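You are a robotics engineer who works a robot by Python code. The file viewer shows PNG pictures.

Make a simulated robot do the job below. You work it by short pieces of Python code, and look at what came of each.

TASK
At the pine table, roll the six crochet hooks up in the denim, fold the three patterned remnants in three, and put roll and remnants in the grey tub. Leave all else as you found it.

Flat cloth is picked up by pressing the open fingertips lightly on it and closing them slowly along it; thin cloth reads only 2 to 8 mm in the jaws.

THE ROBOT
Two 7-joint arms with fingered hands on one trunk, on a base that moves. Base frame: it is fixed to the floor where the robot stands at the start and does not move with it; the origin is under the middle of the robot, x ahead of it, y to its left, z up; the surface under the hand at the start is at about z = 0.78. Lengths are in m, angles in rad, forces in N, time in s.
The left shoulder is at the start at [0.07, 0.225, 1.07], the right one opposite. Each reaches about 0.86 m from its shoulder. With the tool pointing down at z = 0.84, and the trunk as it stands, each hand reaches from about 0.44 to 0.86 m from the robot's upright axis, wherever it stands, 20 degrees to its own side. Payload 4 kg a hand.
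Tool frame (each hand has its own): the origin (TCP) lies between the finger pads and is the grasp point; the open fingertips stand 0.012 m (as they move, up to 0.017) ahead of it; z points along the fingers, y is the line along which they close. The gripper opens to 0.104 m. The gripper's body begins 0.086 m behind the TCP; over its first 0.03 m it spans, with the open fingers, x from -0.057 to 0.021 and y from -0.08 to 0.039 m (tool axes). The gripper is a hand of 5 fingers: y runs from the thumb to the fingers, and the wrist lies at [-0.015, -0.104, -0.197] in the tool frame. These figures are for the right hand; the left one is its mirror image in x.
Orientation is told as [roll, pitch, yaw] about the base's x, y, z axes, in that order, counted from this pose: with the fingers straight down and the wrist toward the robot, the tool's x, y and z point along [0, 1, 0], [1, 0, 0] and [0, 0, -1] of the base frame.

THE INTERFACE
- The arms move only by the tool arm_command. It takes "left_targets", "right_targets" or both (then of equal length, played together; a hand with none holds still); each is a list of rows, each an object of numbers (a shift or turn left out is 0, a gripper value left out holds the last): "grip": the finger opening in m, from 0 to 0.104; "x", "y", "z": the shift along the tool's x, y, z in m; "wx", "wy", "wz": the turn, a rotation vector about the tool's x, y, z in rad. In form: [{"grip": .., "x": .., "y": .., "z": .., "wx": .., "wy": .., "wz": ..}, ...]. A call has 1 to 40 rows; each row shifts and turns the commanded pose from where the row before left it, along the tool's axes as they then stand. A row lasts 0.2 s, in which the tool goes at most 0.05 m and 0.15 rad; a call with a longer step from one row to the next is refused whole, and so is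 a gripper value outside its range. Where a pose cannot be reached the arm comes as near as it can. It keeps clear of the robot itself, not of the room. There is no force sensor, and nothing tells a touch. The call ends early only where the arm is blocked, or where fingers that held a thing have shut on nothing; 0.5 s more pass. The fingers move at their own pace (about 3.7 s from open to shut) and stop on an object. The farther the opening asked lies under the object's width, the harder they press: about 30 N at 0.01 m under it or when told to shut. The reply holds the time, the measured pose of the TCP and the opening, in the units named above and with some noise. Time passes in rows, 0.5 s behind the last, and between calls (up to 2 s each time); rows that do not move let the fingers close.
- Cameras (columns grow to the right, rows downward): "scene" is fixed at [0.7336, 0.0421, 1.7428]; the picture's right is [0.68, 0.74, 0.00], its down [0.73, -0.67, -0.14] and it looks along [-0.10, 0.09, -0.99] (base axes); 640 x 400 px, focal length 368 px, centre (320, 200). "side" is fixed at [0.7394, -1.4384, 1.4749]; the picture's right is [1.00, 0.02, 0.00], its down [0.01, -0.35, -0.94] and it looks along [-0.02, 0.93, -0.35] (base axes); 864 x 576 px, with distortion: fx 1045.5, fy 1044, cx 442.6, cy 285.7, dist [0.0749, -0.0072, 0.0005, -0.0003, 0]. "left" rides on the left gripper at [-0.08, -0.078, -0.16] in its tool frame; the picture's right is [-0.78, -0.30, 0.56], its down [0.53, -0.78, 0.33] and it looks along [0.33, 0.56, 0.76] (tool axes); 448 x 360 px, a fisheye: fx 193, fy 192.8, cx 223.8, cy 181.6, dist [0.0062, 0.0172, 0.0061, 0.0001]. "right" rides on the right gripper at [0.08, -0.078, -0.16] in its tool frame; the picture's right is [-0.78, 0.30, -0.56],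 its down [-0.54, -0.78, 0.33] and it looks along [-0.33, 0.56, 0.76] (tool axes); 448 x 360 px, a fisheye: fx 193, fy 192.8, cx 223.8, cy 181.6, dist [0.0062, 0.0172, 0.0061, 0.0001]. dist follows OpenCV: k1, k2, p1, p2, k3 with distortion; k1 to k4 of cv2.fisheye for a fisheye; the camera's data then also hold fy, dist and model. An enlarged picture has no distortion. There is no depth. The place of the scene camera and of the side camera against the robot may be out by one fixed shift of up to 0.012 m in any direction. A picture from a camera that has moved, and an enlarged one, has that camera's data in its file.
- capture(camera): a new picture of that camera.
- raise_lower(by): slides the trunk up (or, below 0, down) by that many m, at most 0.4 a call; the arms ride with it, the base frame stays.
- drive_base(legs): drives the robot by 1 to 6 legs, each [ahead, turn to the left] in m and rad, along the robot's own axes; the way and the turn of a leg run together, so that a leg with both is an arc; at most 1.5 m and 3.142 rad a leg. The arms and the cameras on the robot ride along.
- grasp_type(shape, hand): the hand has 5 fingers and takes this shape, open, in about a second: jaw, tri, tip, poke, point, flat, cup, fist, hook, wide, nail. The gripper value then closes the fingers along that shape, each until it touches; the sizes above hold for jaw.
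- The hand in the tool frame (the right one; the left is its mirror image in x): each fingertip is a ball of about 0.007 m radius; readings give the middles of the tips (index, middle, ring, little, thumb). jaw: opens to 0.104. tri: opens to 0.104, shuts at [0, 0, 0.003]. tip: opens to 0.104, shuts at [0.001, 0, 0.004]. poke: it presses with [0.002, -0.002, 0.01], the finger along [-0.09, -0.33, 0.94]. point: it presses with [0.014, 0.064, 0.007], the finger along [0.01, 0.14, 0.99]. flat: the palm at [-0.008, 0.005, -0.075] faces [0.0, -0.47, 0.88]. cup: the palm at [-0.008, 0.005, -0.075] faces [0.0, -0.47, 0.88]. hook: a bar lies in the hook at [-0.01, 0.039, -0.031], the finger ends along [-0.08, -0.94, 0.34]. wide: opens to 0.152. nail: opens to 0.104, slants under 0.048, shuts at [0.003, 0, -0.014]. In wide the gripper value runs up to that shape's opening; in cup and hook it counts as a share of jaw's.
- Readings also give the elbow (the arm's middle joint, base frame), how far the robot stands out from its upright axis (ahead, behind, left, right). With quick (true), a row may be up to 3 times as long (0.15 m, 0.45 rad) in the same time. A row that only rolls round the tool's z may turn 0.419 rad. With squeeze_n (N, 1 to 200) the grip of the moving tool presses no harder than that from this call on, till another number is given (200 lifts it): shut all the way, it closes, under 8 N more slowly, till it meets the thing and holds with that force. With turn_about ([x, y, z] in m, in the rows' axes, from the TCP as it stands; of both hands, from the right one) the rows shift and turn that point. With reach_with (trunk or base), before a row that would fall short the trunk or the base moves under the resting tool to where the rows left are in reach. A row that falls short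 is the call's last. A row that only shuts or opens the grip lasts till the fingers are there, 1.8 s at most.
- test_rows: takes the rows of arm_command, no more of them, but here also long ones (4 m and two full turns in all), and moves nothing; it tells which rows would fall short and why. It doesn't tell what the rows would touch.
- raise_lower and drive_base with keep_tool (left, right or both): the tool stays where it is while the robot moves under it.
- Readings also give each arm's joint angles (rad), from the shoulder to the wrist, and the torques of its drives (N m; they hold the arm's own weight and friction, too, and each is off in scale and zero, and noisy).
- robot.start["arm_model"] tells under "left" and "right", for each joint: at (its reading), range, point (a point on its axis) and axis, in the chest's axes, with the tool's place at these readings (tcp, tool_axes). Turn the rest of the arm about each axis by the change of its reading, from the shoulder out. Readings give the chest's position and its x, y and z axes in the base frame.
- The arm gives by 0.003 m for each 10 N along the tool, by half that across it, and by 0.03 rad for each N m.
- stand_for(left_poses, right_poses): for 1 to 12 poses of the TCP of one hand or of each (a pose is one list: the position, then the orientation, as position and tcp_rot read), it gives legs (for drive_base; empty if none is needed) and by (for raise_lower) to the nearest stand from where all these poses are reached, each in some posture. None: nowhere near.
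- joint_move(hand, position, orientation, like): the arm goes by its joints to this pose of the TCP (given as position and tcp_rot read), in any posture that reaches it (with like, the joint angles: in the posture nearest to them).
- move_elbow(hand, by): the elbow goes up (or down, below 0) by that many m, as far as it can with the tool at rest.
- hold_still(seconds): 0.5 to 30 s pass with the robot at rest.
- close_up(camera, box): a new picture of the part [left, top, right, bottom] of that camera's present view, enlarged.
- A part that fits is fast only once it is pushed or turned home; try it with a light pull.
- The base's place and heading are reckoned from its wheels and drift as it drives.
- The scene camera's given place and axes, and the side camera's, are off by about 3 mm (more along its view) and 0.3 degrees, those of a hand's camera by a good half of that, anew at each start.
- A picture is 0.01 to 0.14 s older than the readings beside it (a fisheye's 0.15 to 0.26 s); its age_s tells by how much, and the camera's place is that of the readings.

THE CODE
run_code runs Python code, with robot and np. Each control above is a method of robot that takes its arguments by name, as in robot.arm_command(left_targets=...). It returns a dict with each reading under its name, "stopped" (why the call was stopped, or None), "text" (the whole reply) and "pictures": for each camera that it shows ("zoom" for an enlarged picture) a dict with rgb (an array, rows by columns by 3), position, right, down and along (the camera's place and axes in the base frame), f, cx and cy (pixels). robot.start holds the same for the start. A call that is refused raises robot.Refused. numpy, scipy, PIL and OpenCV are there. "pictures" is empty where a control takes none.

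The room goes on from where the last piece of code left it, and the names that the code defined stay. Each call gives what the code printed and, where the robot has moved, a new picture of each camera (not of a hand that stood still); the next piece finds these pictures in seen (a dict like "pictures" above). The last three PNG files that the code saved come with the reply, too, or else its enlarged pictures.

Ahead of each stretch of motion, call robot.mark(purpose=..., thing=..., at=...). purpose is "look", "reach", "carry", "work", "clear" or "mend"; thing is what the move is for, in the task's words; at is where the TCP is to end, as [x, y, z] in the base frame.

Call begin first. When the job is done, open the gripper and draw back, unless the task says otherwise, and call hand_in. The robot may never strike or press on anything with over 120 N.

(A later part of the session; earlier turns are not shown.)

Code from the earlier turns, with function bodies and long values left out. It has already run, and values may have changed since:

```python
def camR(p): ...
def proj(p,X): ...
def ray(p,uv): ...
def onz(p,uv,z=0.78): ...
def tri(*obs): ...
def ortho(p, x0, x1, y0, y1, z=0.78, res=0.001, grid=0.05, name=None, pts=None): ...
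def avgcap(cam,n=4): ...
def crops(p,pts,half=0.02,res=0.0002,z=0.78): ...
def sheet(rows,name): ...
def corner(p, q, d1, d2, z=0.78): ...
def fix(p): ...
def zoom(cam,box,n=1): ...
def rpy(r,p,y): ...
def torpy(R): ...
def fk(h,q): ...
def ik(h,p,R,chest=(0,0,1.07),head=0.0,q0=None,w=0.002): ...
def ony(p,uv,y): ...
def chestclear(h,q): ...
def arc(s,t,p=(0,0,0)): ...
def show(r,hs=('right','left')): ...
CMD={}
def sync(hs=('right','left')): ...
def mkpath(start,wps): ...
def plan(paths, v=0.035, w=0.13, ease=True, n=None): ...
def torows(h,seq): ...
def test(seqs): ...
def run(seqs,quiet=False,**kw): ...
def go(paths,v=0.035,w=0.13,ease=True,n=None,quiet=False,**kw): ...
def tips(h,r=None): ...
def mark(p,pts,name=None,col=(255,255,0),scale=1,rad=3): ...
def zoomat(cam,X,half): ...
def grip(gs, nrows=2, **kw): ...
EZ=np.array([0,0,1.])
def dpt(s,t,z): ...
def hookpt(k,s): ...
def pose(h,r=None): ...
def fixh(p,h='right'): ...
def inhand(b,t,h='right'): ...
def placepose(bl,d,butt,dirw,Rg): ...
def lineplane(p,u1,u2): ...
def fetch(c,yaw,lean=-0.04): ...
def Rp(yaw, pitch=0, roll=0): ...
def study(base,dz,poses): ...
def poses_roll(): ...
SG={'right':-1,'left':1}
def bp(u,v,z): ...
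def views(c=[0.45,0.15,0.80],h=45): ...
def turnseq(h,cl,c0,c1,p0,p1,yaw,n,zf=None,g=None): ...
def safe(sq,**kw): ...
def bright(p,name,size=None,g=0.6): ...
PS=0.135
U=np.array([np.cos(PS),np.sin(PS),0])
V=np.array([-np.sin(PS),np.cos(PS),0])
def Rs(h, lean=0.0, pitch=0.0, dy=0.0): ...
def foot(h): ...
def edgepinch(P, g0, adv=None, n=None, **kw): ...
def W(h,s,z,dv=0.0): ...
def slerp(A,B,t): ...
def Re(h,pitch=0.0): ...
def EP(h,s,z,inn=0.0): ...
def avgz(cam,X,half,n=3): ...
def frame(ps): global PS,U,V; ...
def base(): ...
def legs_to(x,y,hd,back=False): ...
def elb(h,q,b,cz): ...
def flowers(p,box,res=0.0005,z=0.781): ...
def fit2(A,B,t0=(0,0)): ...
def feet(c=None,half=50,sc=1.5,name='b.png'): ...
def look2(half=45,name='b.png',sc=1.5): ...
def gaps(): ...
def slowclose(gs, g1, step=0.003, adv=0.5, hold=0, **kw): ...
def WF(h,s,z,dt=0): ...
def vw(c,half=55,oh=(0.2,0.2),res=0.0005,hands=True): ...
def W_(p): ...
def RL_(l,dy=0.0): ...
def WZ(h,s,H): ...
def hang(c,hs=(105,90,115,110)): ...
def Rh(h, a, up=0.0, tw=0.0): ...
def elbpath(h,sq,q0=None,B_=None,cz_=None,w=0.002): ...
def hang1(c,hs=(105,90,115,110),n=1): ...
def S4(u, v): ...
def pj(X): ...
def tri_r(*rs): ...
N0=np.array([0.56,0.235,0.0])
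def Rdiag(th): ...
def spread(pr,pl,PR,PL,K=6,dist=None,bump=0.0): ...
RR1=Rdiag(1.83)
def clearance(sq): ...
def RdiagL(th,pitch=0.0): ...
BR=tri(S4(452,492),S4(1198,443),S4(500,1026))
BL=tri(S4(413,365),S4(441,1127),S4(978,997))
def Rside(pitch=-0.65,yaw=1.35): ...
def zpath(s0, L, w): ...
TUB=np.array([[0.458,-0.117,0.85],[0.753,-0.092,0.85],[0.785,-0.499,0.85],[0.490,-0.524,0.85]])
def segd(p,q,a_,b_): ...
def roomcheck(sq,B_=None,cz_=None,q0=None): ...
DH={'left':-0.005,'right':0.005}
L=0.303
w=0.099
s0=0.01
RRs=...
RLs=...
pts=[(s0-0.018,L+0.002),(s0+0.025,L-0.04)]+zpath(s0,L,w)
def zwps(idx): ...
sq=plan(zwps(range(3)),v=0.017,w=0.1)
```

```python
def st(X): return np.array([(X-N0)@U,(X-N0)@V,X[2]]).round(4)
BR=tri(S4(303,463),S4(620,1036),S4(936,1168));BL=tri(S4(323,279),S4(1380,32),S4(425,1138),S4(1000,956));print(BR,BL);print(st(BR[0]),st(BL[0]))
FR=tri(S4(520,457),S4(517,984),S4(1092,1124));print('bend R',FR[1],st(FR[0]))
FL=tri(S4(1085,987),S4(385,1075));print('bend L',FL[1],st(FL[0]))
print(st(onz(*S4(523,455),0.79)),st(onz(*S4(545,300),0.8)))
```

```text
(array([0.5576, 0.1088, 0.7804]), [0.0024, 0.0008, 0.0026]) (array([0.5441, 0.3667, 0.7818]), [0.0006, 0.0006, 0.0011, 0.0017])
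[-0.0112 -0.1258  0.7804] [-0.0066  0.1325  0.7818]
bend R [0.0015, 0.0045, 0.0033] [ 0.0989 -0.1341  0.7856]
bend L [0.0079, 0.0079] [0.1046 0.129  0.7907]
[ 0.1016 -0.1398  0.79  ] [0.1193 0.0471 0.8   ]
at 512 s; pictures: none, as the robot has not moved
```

```python
s0=-0.006;w=0.101;L=0.308
pts[2:]=zpath(s0,L,w);print(np.round(pts,3))
DH={'left':-0.004,'right':0.003}
robot.mark(purpose='work',thing='purple striped remnant (lay the middle third)',at=WZ('right',*pts[4]).tolist())
sq=plan(zwps([3,4]),v=0.017,w=0.1);r=safe(sq);gaps()
a,b,l,rr=hang1([0.60,0.235,0.81],(55,50,70,100),2)
```

```text
[[-0.008  0.305]
 [ 0.05   0.271]
 [ 0.085  0.188]
 [ 0.036  0.146]
 [-0.017  0.095]
 [ 0.019  0.072]
 [ 0.052  0.044]
 [ 0.074  0.023]]
t 513.9 stopped None chest z 1.1996
  right [0.5513, 0.124, 0.882] [-0.253, -0.482, 1.225] err [ 0.6 -1.1 -1.1] [ 0.001 -0.003  0.004] w 0.0 elb [0.148, -0.067, 0.985] q [ 0.05  0.87 -0.2   1.89  1.84 -0.99 -1.36]
  left [0.5363, 0.3427, 0.876] [0.003, 0.052, -0.028] err [ 0.9  0.2 -0.1] [0.003 0.002 0.002] w 0.0 elb [0.603, 0.616, 1.151] q [ 1.44  0.26 -1.89  2.17  0.77 -1.7   2.18]
right i-t 0.0127 m-t 0.0103 w 0.0
left i-t 0.0104 m-t 0.0111 w 0.0
at 514 s; pictures: scene, right, left, side, a.png
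```

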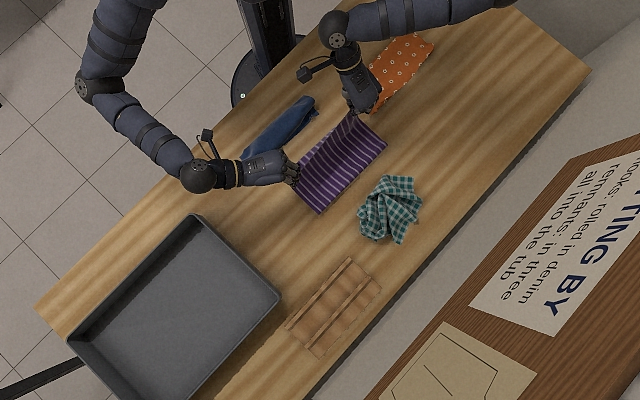

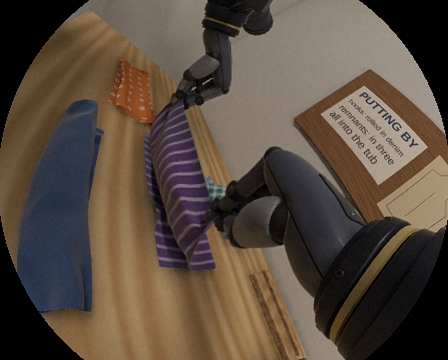

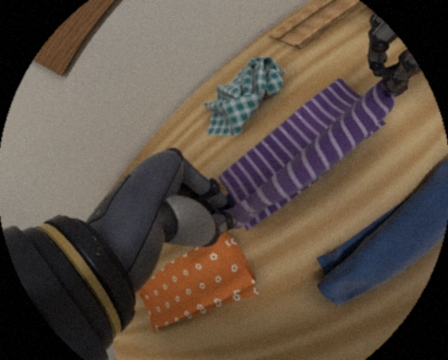

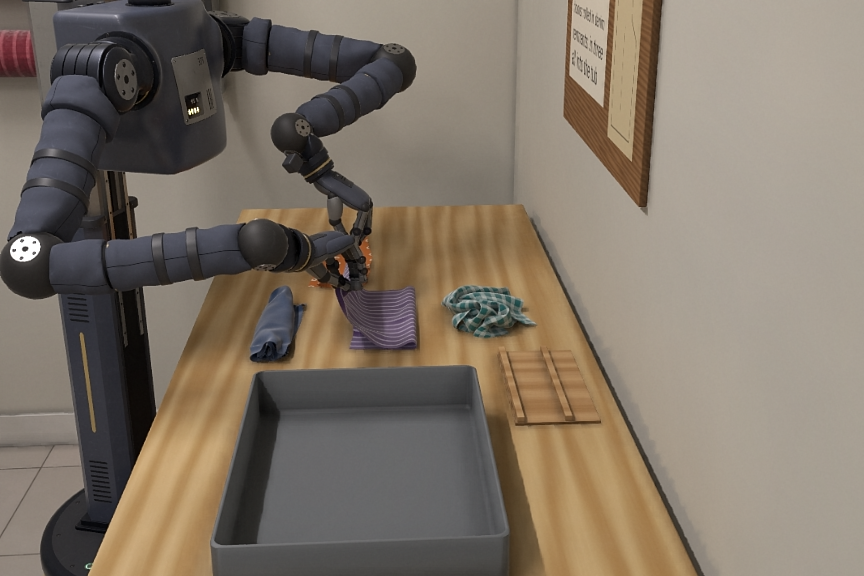

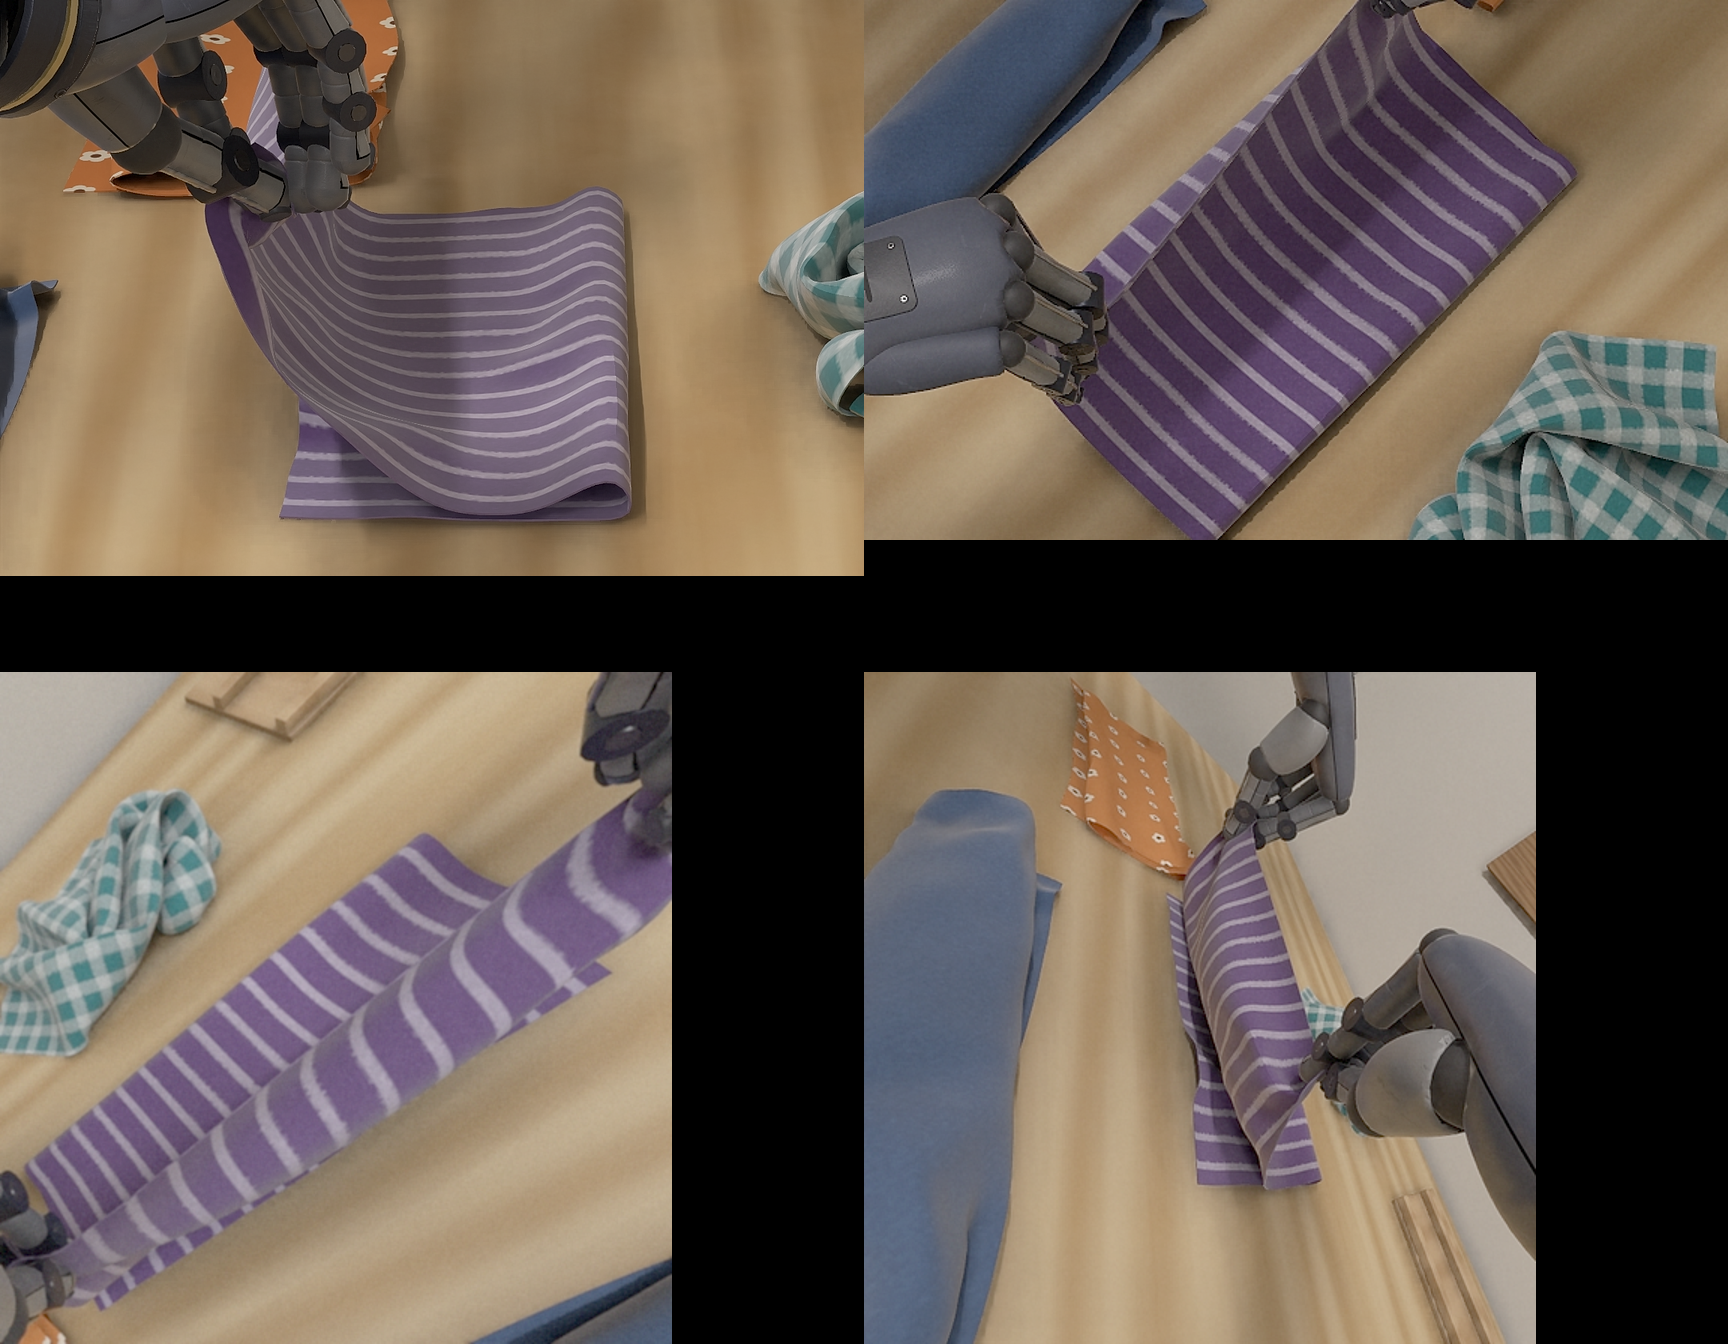

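```python
print(st(onz(*S4(631,505),0.786)),st(onz(*S4(1577,172),0.786)),st(onz(*S4(1225,535),0.786)))
robot.mark(purpose='work',thing='purple striped remnant (lay the last third)',at=WZ('right',0.078,0.023).tolist())
P_=[(-0.010,0.078),(0.018,0.064),(0.052,0.042),(0.078,0.023)]
RR_=[slerp(RRs[4],RRs[5],0.4),RRs[5],RRs[6],RRs[7]];RL_=[slerp(RLs[4],RLs[5],0.4),RLs[5],RLs[6],RLs[7]]
sq=plan({h:[(WZ(h,*p),R_,0.0) for p,R_ in zip(P_,RS)] for h,RS in(('right',RR_),('left',RL_))},v=0.014,w=0.1);r=safe(sq);gaps()
a,b,l,rr=hang1([0.61,0.235,0.80],(45,50,70,100),2)
```

```text
[ 0.0985 -0.1318  0.786 ] [0.1006 0.1308 0.786 ] [ 0.0982 -0.1213  0.786 ]
t 516.4 stopped None chest z 1.1994
  right [0.6461, 0.1313, 0.8075] [0.052, -0.4, 1.419] err [ 0.7 -0.4 -0.5] [ 0.     0.002 -0.   ] w 0.0 elb [0.339, -0.007, 0.985] q [ 0.7   0.5  -0.58  1.    1.77 -1.51 -1.56]
  left [0.6315, 0.3495, 0.8075] [0.002, 0.55, 0.019] err [ 1.3  0.3 -0.5] [ 0.002  0.    -0.002] w 0.0 elb [0.596, 0.656, 1.125] q [ 1.34  0.39 -1.79  1.57  1.25 -1.27  1.52]
right i-t 0.0123 m-t 0.0111 w 0.0
left i-t 0.0094 m-t 0.0134 w 0.0
at 521 s; pictures: scene, right, left, side, a.png
```

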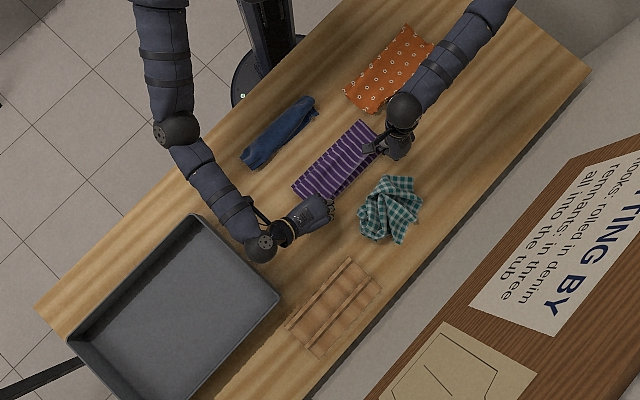

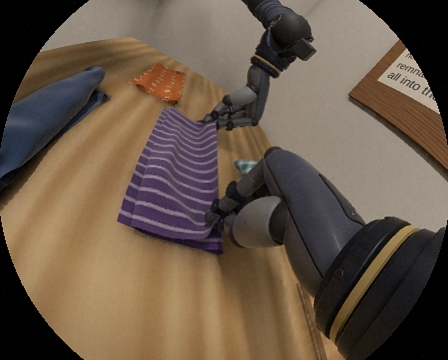

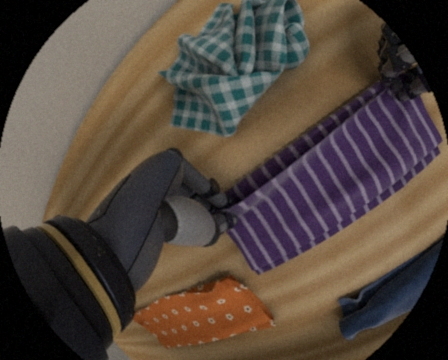

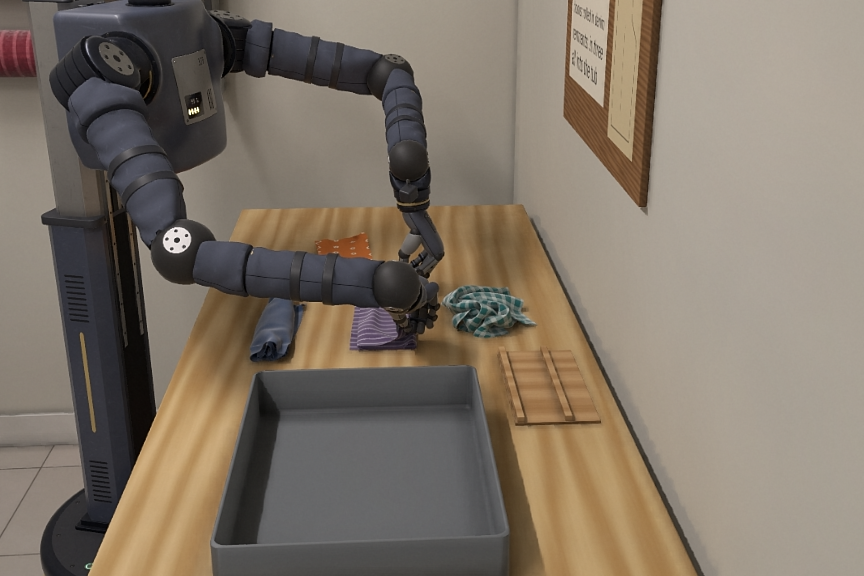

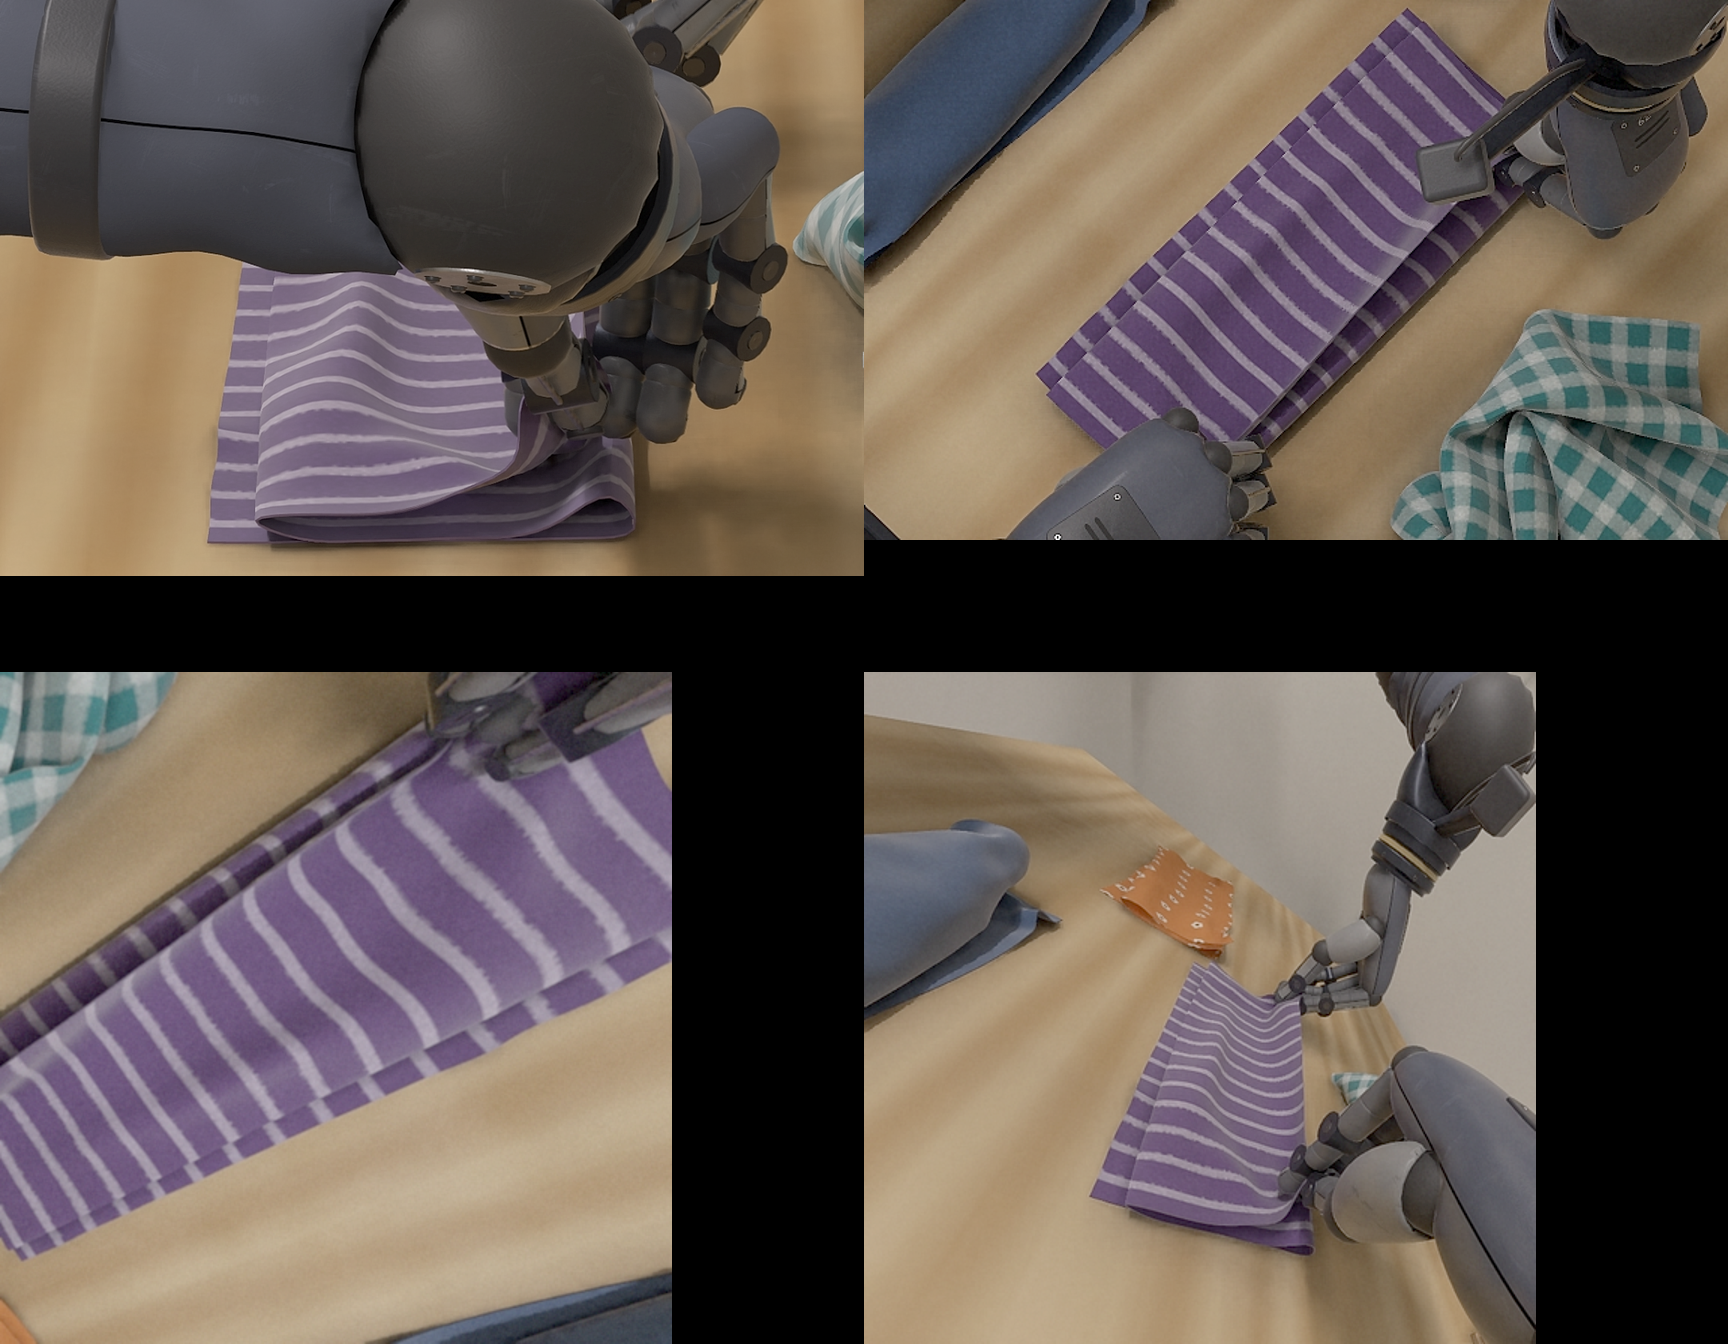

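```python
a,b,l,rr=hang1([0.785,0.26,0.80],(36,36,55,60),4)
```

```text
at 533 s; pictures: a.png
```

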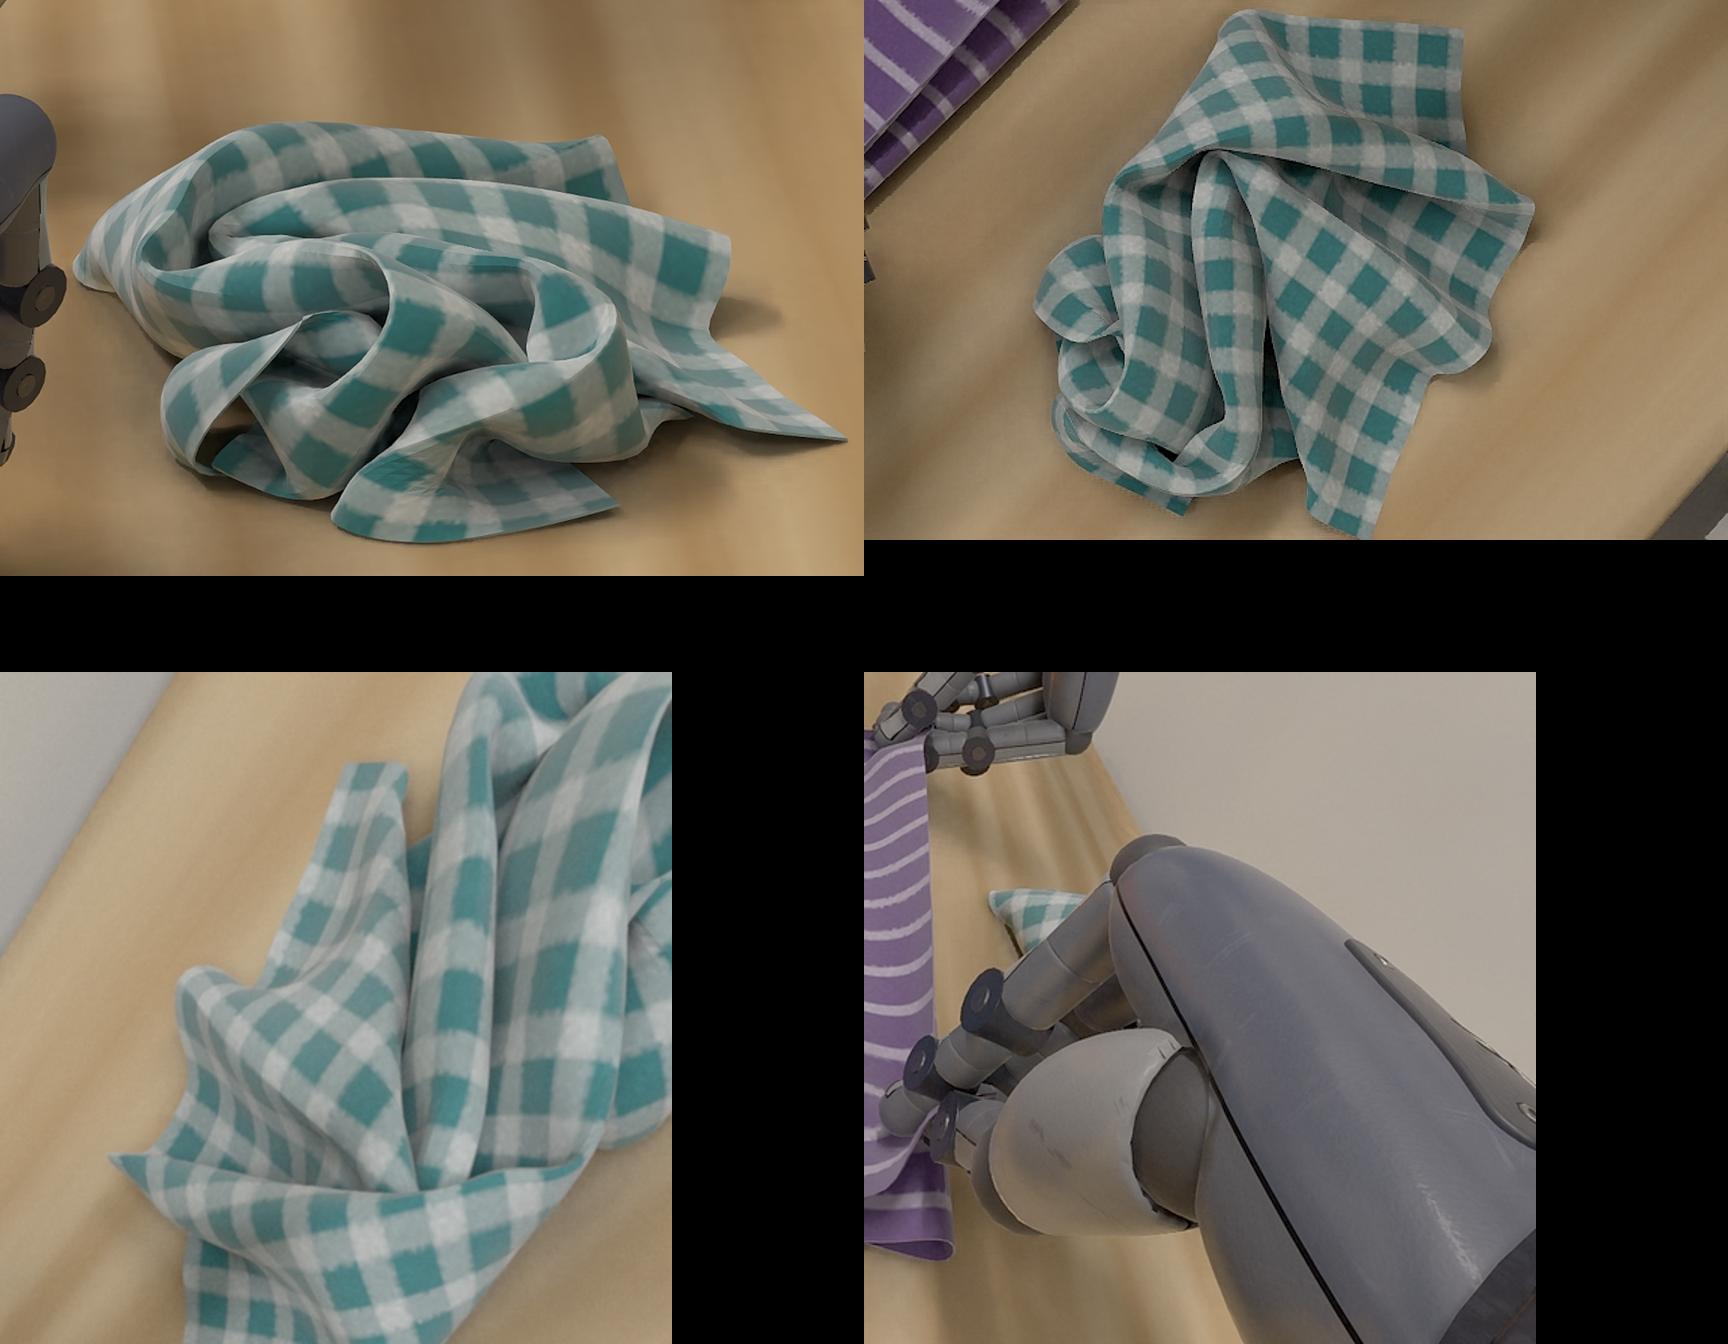

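```python
print('G2',tri(S4(847,440),S4(1372,540),S4(343,763)))
print('G2b',tri(S4(752,430),S4(1305,508),S4(405,768)))
print('G2a',tri(S4(712,335),S4(1428,378),S4(258,988)))
print('G3',tri(S4(618,508),S4(1185,516)))
print('R1',tri(S4(603,137),S4(1535,205),S4(108,1157)));print('R2',tri(S4(728,237),S4(1490,350),S4(185,970)))
print('G4?',tri(S4(302,316),S4(1105,335)),tri(S4(213,470),S4(1060,350)))
print('G1',onz(*S4(1463,30),0.783))
a,b,l,rr=hang1([0.745,0.205,0.80],(18,14,22,60),5)
```

```text
G2 (array([0.8687, 0.2134, 0.7818]), [0.0011, 0.0011, 0.0004])
G2b (array([0.8461, 0.2035, 0.7879]), [0.0027, 0.0027, 0.0])
G2a (array([0.8417, 0.267 , 0.783 ]), [0.0021, 0.0012, 0.0012])
G3 (array([0.8186, 0.1717, 0.7836]), [0.0007, 0.0007])
R1 (array([0.8209, 0.3313, 0.805 ]), [0.0011, 0.0006, 0.0007])
R2 (array([0.8466, 0.2832, 0.8006]), [0.0009, 0.0024, 0.0023])
G4? (array([0.753 , 0.1891, 0.8192]), [0.0002, 0.0002]) (array([0.7407, 0.1785, 0.7887]), [0.0059, 0.0059])
G1 [0.7606 0.3628 0.783 ]
at 546 s; pictures: a.png
```

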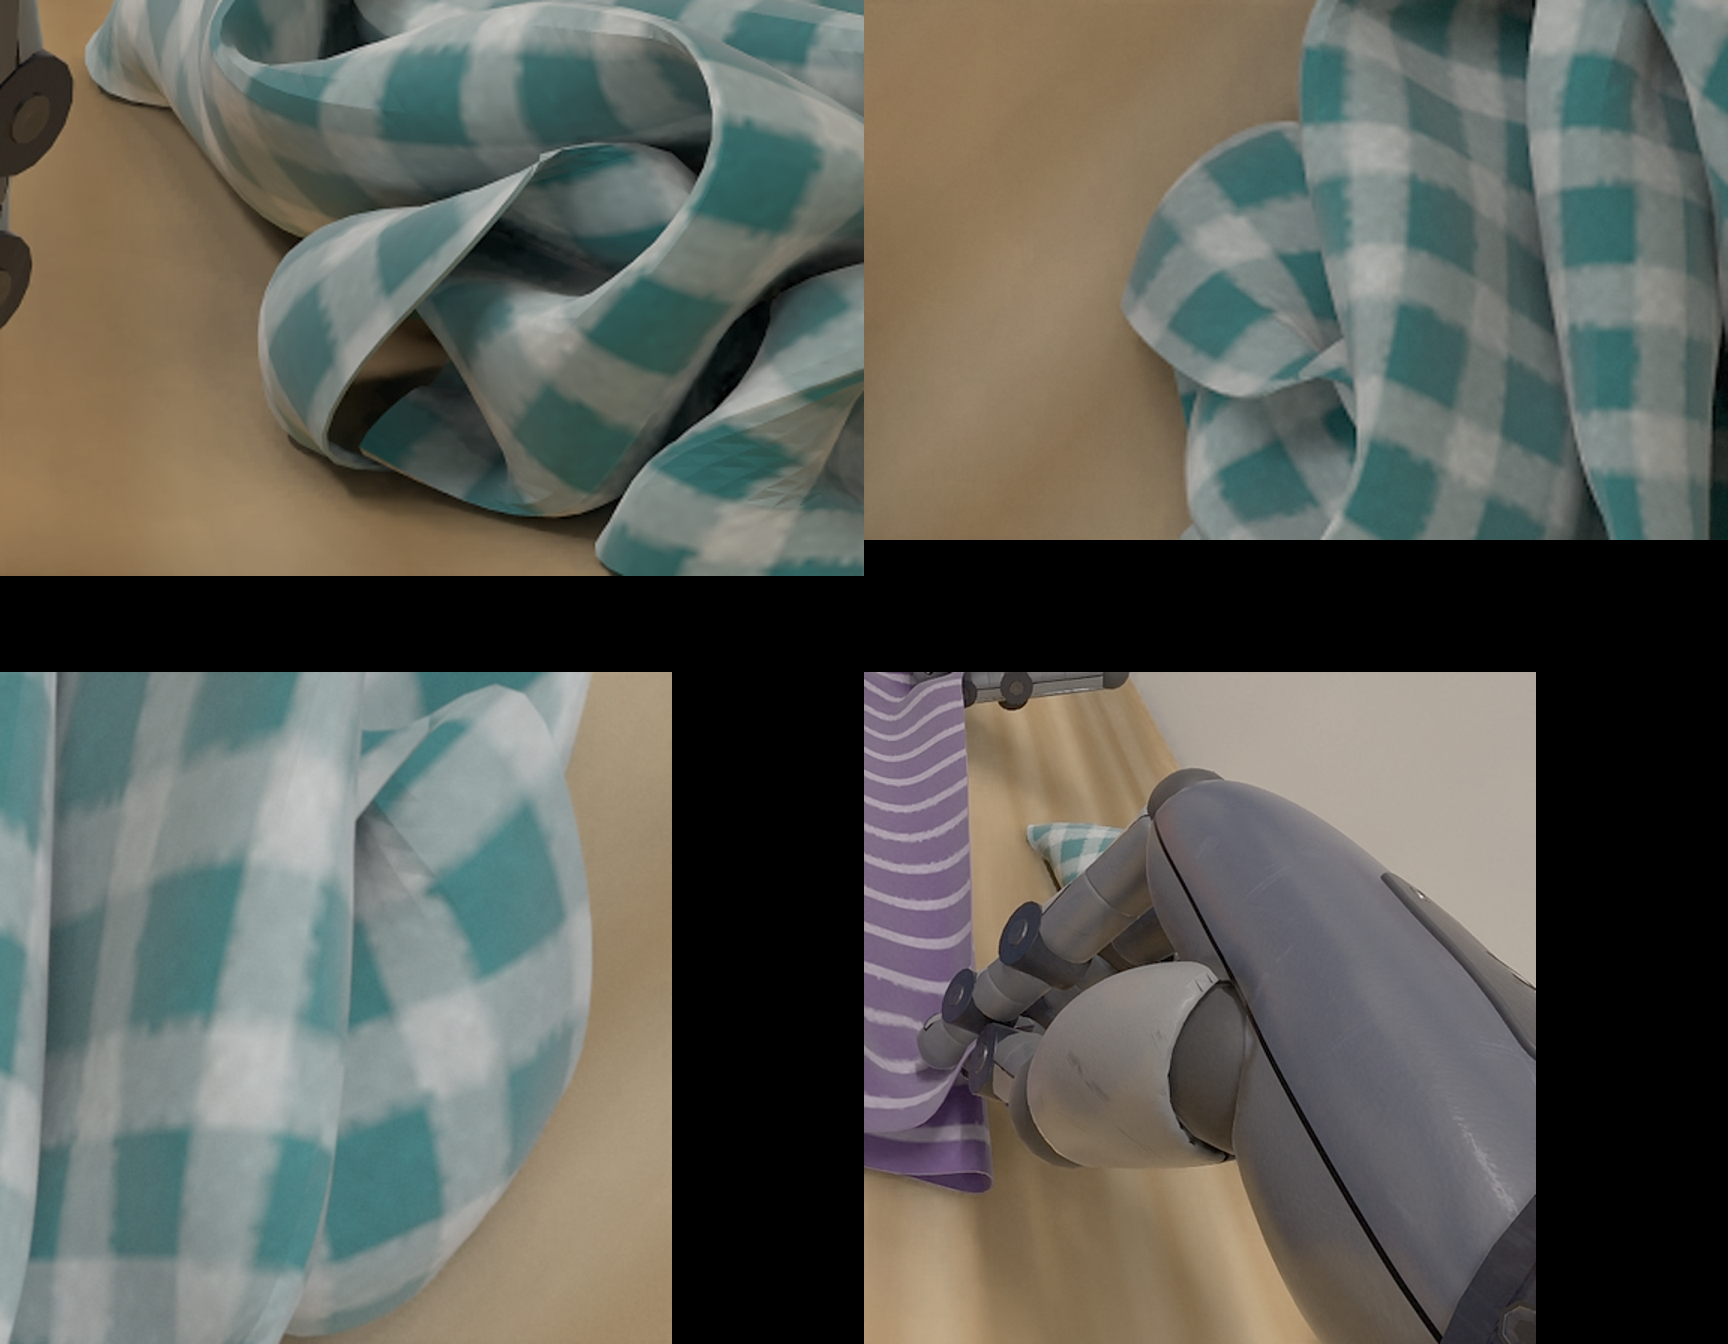

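```python
a,b,l,rr=hang1([0.735,0.325,0.795],(24,20,36,22),4)
```

```text
at 556 s; pictures: a.png
```

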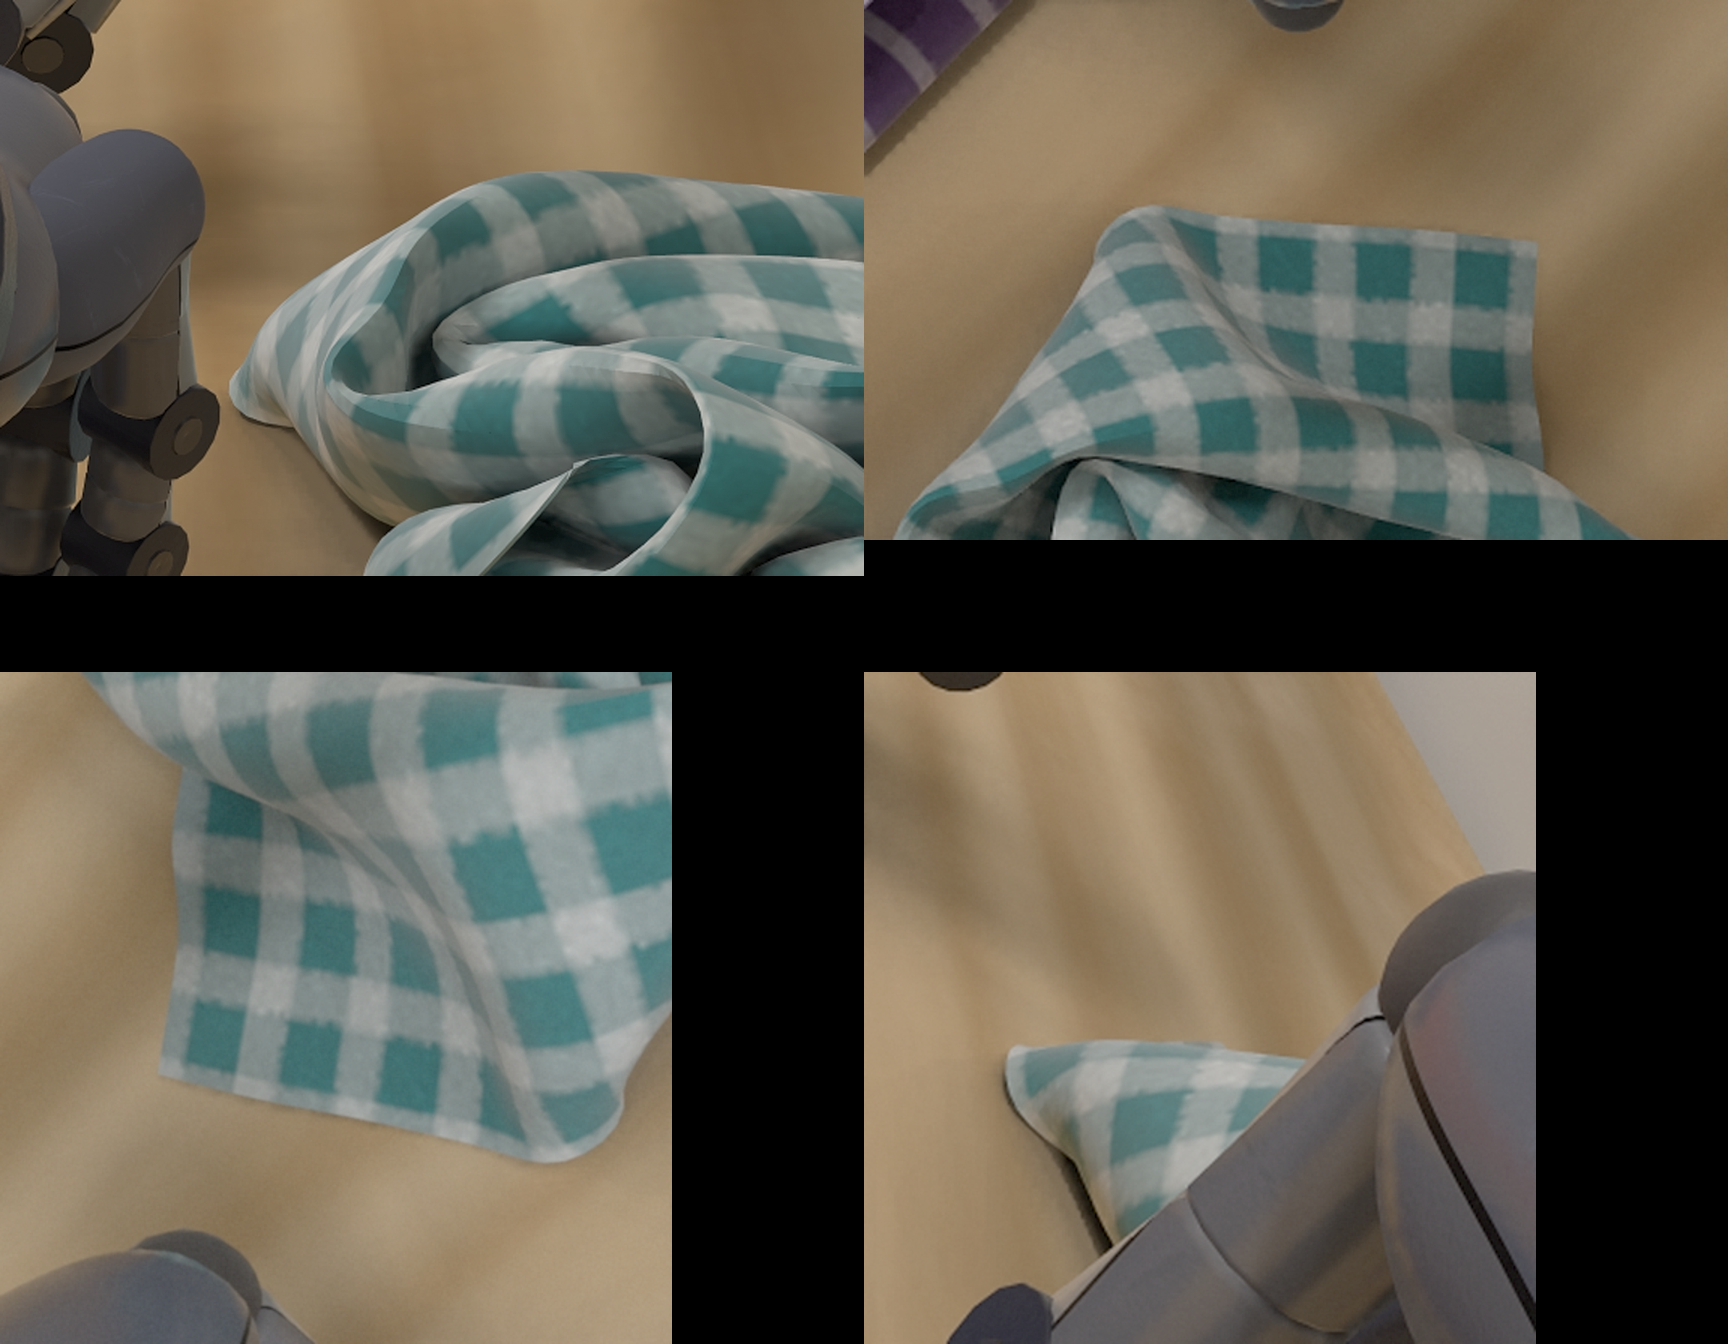

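```python
for nm,o in [('end',(S4(1160,208),S4(545,1162))),('tip',(S4(1100,240),S4(622,1100),S4(230,390),S4(1007,1060))),('w1',(S4(1120,328),S4(593,937))),('w2',(S4(1060,420),S4(540,785))),('G1',(S4(1537,241),S4(160,1075))),('flat',(S4(1335,315),S4(372,1003))),('gr',(S4(1152,272),S4(553,1043))),('gr2',(S4(1182,352),S4(495,878)))]:
    print(nm,tri(*o))
```

```text
end (array([0.7054, 0.3134, 0.7806]), [0.0004, 0.0004])
tip (array([0.7024, 0.2979, 0.7867]), [0.001, 0.0024, 0.0007, 0.0023])
w1 (array([0.7181, 0.284 , 0.8102]), [0.0003, 0.0003])
w2 (array([0.7264, 0.2688, 0.8277]), [0.01, 0.01])
G1 (array([0.7605, 0.3635, 0.7823]), [0.0, 0.0])
flat (array([0.7442, 0.323 , 0.7835]), [0.0004, 0.0004])
gr (array([0.714 , 0.2986, 0.799 ]), [0.0002, 0.0002])
gr2 (array([0.7298, 0.2888, 0.8174]), [0.0014, 0.0014])
at 556 s; pictures: none, as the robot has not moved
```

```python
pr,Rr=CMD['right'];pl,Rl=CMD['left']
robot.mark(purpose='clear',thing='purple striped remnant (let go)',at=(pr+[0.003,-0.018,0.045]).tolist())
sq=plan({'right':[(pr+U*0.002-V*0.005+EZ*0.003,Rr,0.026),(pr+U*0.004-V*0.018+EZ*0.045,Rr,0.03)],
         'left':[(pl+U*0.012+V*0.003+EZ*0.004,Rl,0.026),(pl+U*0.022+V*0.02+EZ*0.045,Rl,0.03)]},v=[0.0026,0.016])
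print(len(sq['left']));r=safe(sq)
PG=np.array([0.720,0.292,0.7965]);RG=Rp(0.95,-0.08)
pr,Rr=CMD['right'];pl,Rl=CMD['left'];RLw=Rh('left',-1.55,-0.15);PLw=np.array([0.665,0.53,1.02])
sq=plan({'right':[(np.array([0.675,0.16,0.885]),slerp(Rr,RG,0.4),0.036),(np.array([0.712,0.26,0.885]),slerp(Rr,RG,0.9),0.036),(PG+[0,0,0.05],RG,0.036)],
         'left':[(np.array([0.675,0.45,0.92]),slerp(Rl,RLw,0.3),0.04),(np.array([0.675,0.52,0.99]),slerp(Rl,RLw,0.7),0.04),(PLw,RLw,0.04)]},v=0.03,w=0.13)
print(len(sq['left']),test(sq));roomcheck(sq);print(clearance(sq).min())
```

```text
9
t 558.5 stopped None chest z 1.2002
  right [0.6517, 0.1131, 0.8524] [0.051, -0.398, 1.419] err [ 1.  -0.9 -0.6] [-0.002  0.001 -0.001] w 0.0299 elb [0.342, -0.02, 1.001] q [ 0.75  0.54 -0.56  1.05  1.79 -1.57 -1.49]
  left [0.6518, 0.3711, 0.8525] [0.002, 0.55, 0.021] err [ 1.1  0.4 -0.5] [ 0.002  0.    -0.   ] w 0.0299 elb [0.598, 0.68, 1.152] q [ 1.42  0.46 -1.75  1.61  1.32 -1.32  1.45]
13 every row is in reach
left fingertips at the last pose, as now bent (base frame): [[0.688, 0.526, 1.025], [0.688, 0.528, 1.009], [0.689, 0.535, 0.992], [0.691, 0.549, 0.979], [0.643, 0.527, 1.02]]
right fingertips at the last pose, as now bent (base frame): [[0.728, 0.313, 0.843], [0.742, 0.303, 0.843], [0.756, 0.294, 0.848], [0.768, 0.286, 0.861], [0.707, 0.273, 0.841]]
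right rim dist forearm/hand/cam [0.16  0.157 0.16 ] min z elbow/wrist/cam [0.984 1.002 0.982] ikerr 0.0 q end [ 0.79  0.28 -0.84  1.4   1.06 -1.13 -0.48] elb [0.39 0.05 0.98]
left rim dist forearm/hand/cam [0.56  0.512 0.455] min z elbow/wrist/cam [1.156 1.035 1.045] ikerr 0.0 q end [ 1.28  1.53 -1.88  2.14  1.3   0.37  1.4 ] elb [0.38 0.93 1.19]
0.226
at 558 s; pictures: scene, right, left, side
```

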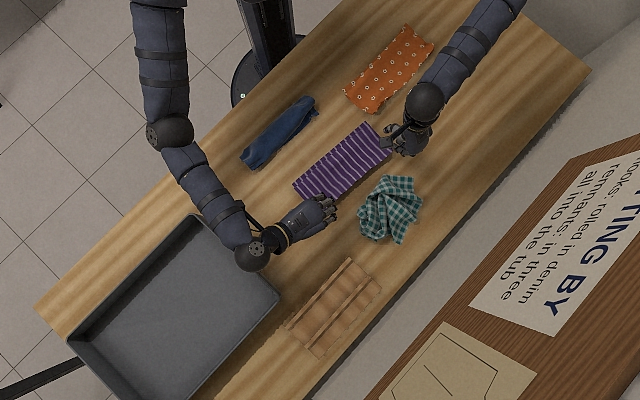

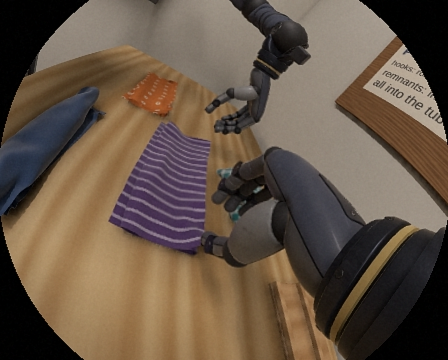

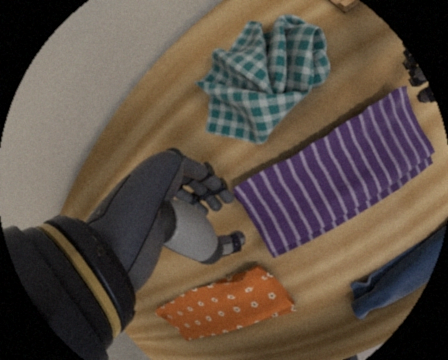

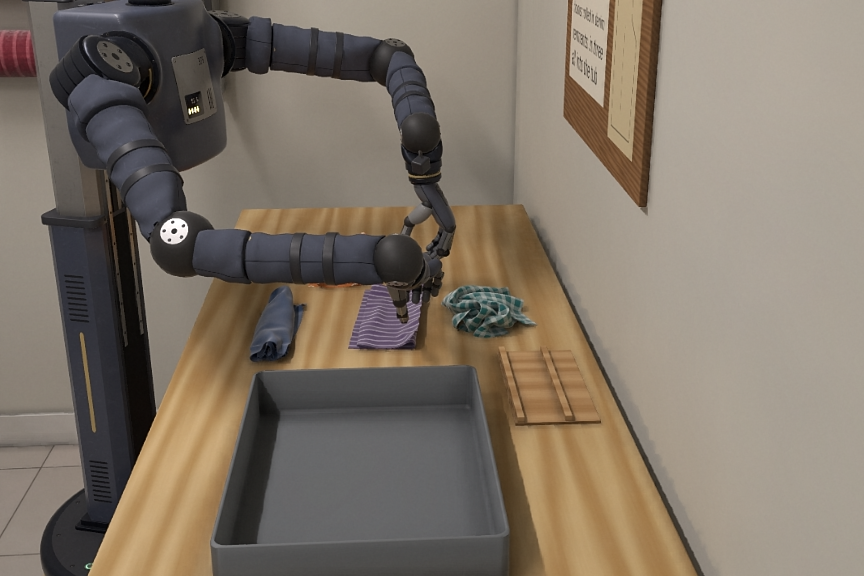

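```python
robot.mark(purpose='reach',thing='green checked remnant',at=PG.tolist())
sq=plan({'right':[(np.array([0.675,0.16,0.885]),slerp(Rr,RG,0.4),0.036),(np.array([0.712,0.26,0.88]),slerp(Rr,RG,0.9),0.036),(PG+[0,0,0.04],RG,0.036),(PG,RG,0.036)],
         'left':[(np.array([0.675,0.45,0.92]),slerp(Rl,RLw,0.27),0.04),(np.array([0.675,0.51,0.98]),slerp(Rl,RLw,0.6),0.04),(PLw-[0,0.005,0.01],slerp(Rl,RLw,0.82),0.04),(PLw,RLw,0.04)]},v=[0.03,0.03,0.025,0.012],w=0.13)
r=safe(sq)
a,b,l,rr=hang1(PG,(30,30,36,36),2)
```

```text
t 562.6 stopped None chest z 1.2013
  right [0.7207, 0.2915, 0.796] [0.004, -0.084, 0.956] err [ 0.7 -0.5 -0.5] [0.006 0.001 0.006] w 0.036 elb [0.381, 0.057, 0.977] q [ 0.76  0.28 -0.89  1.29  1.11 -1.01 -0.59]
  left [0.6664, 0.5303, 1.02] [-1.417, 0.0, 0.021] err [1.4 0.3 0. ] [0.004 0.    0.   ] w 0.0389 elb [0.328, 0.928, 1.088] q [-0.34  1.22 -0.05  2.14  2.78 -0.12 -0.24]
at 563 s; pictures: scene, right, left, side, a.png
```

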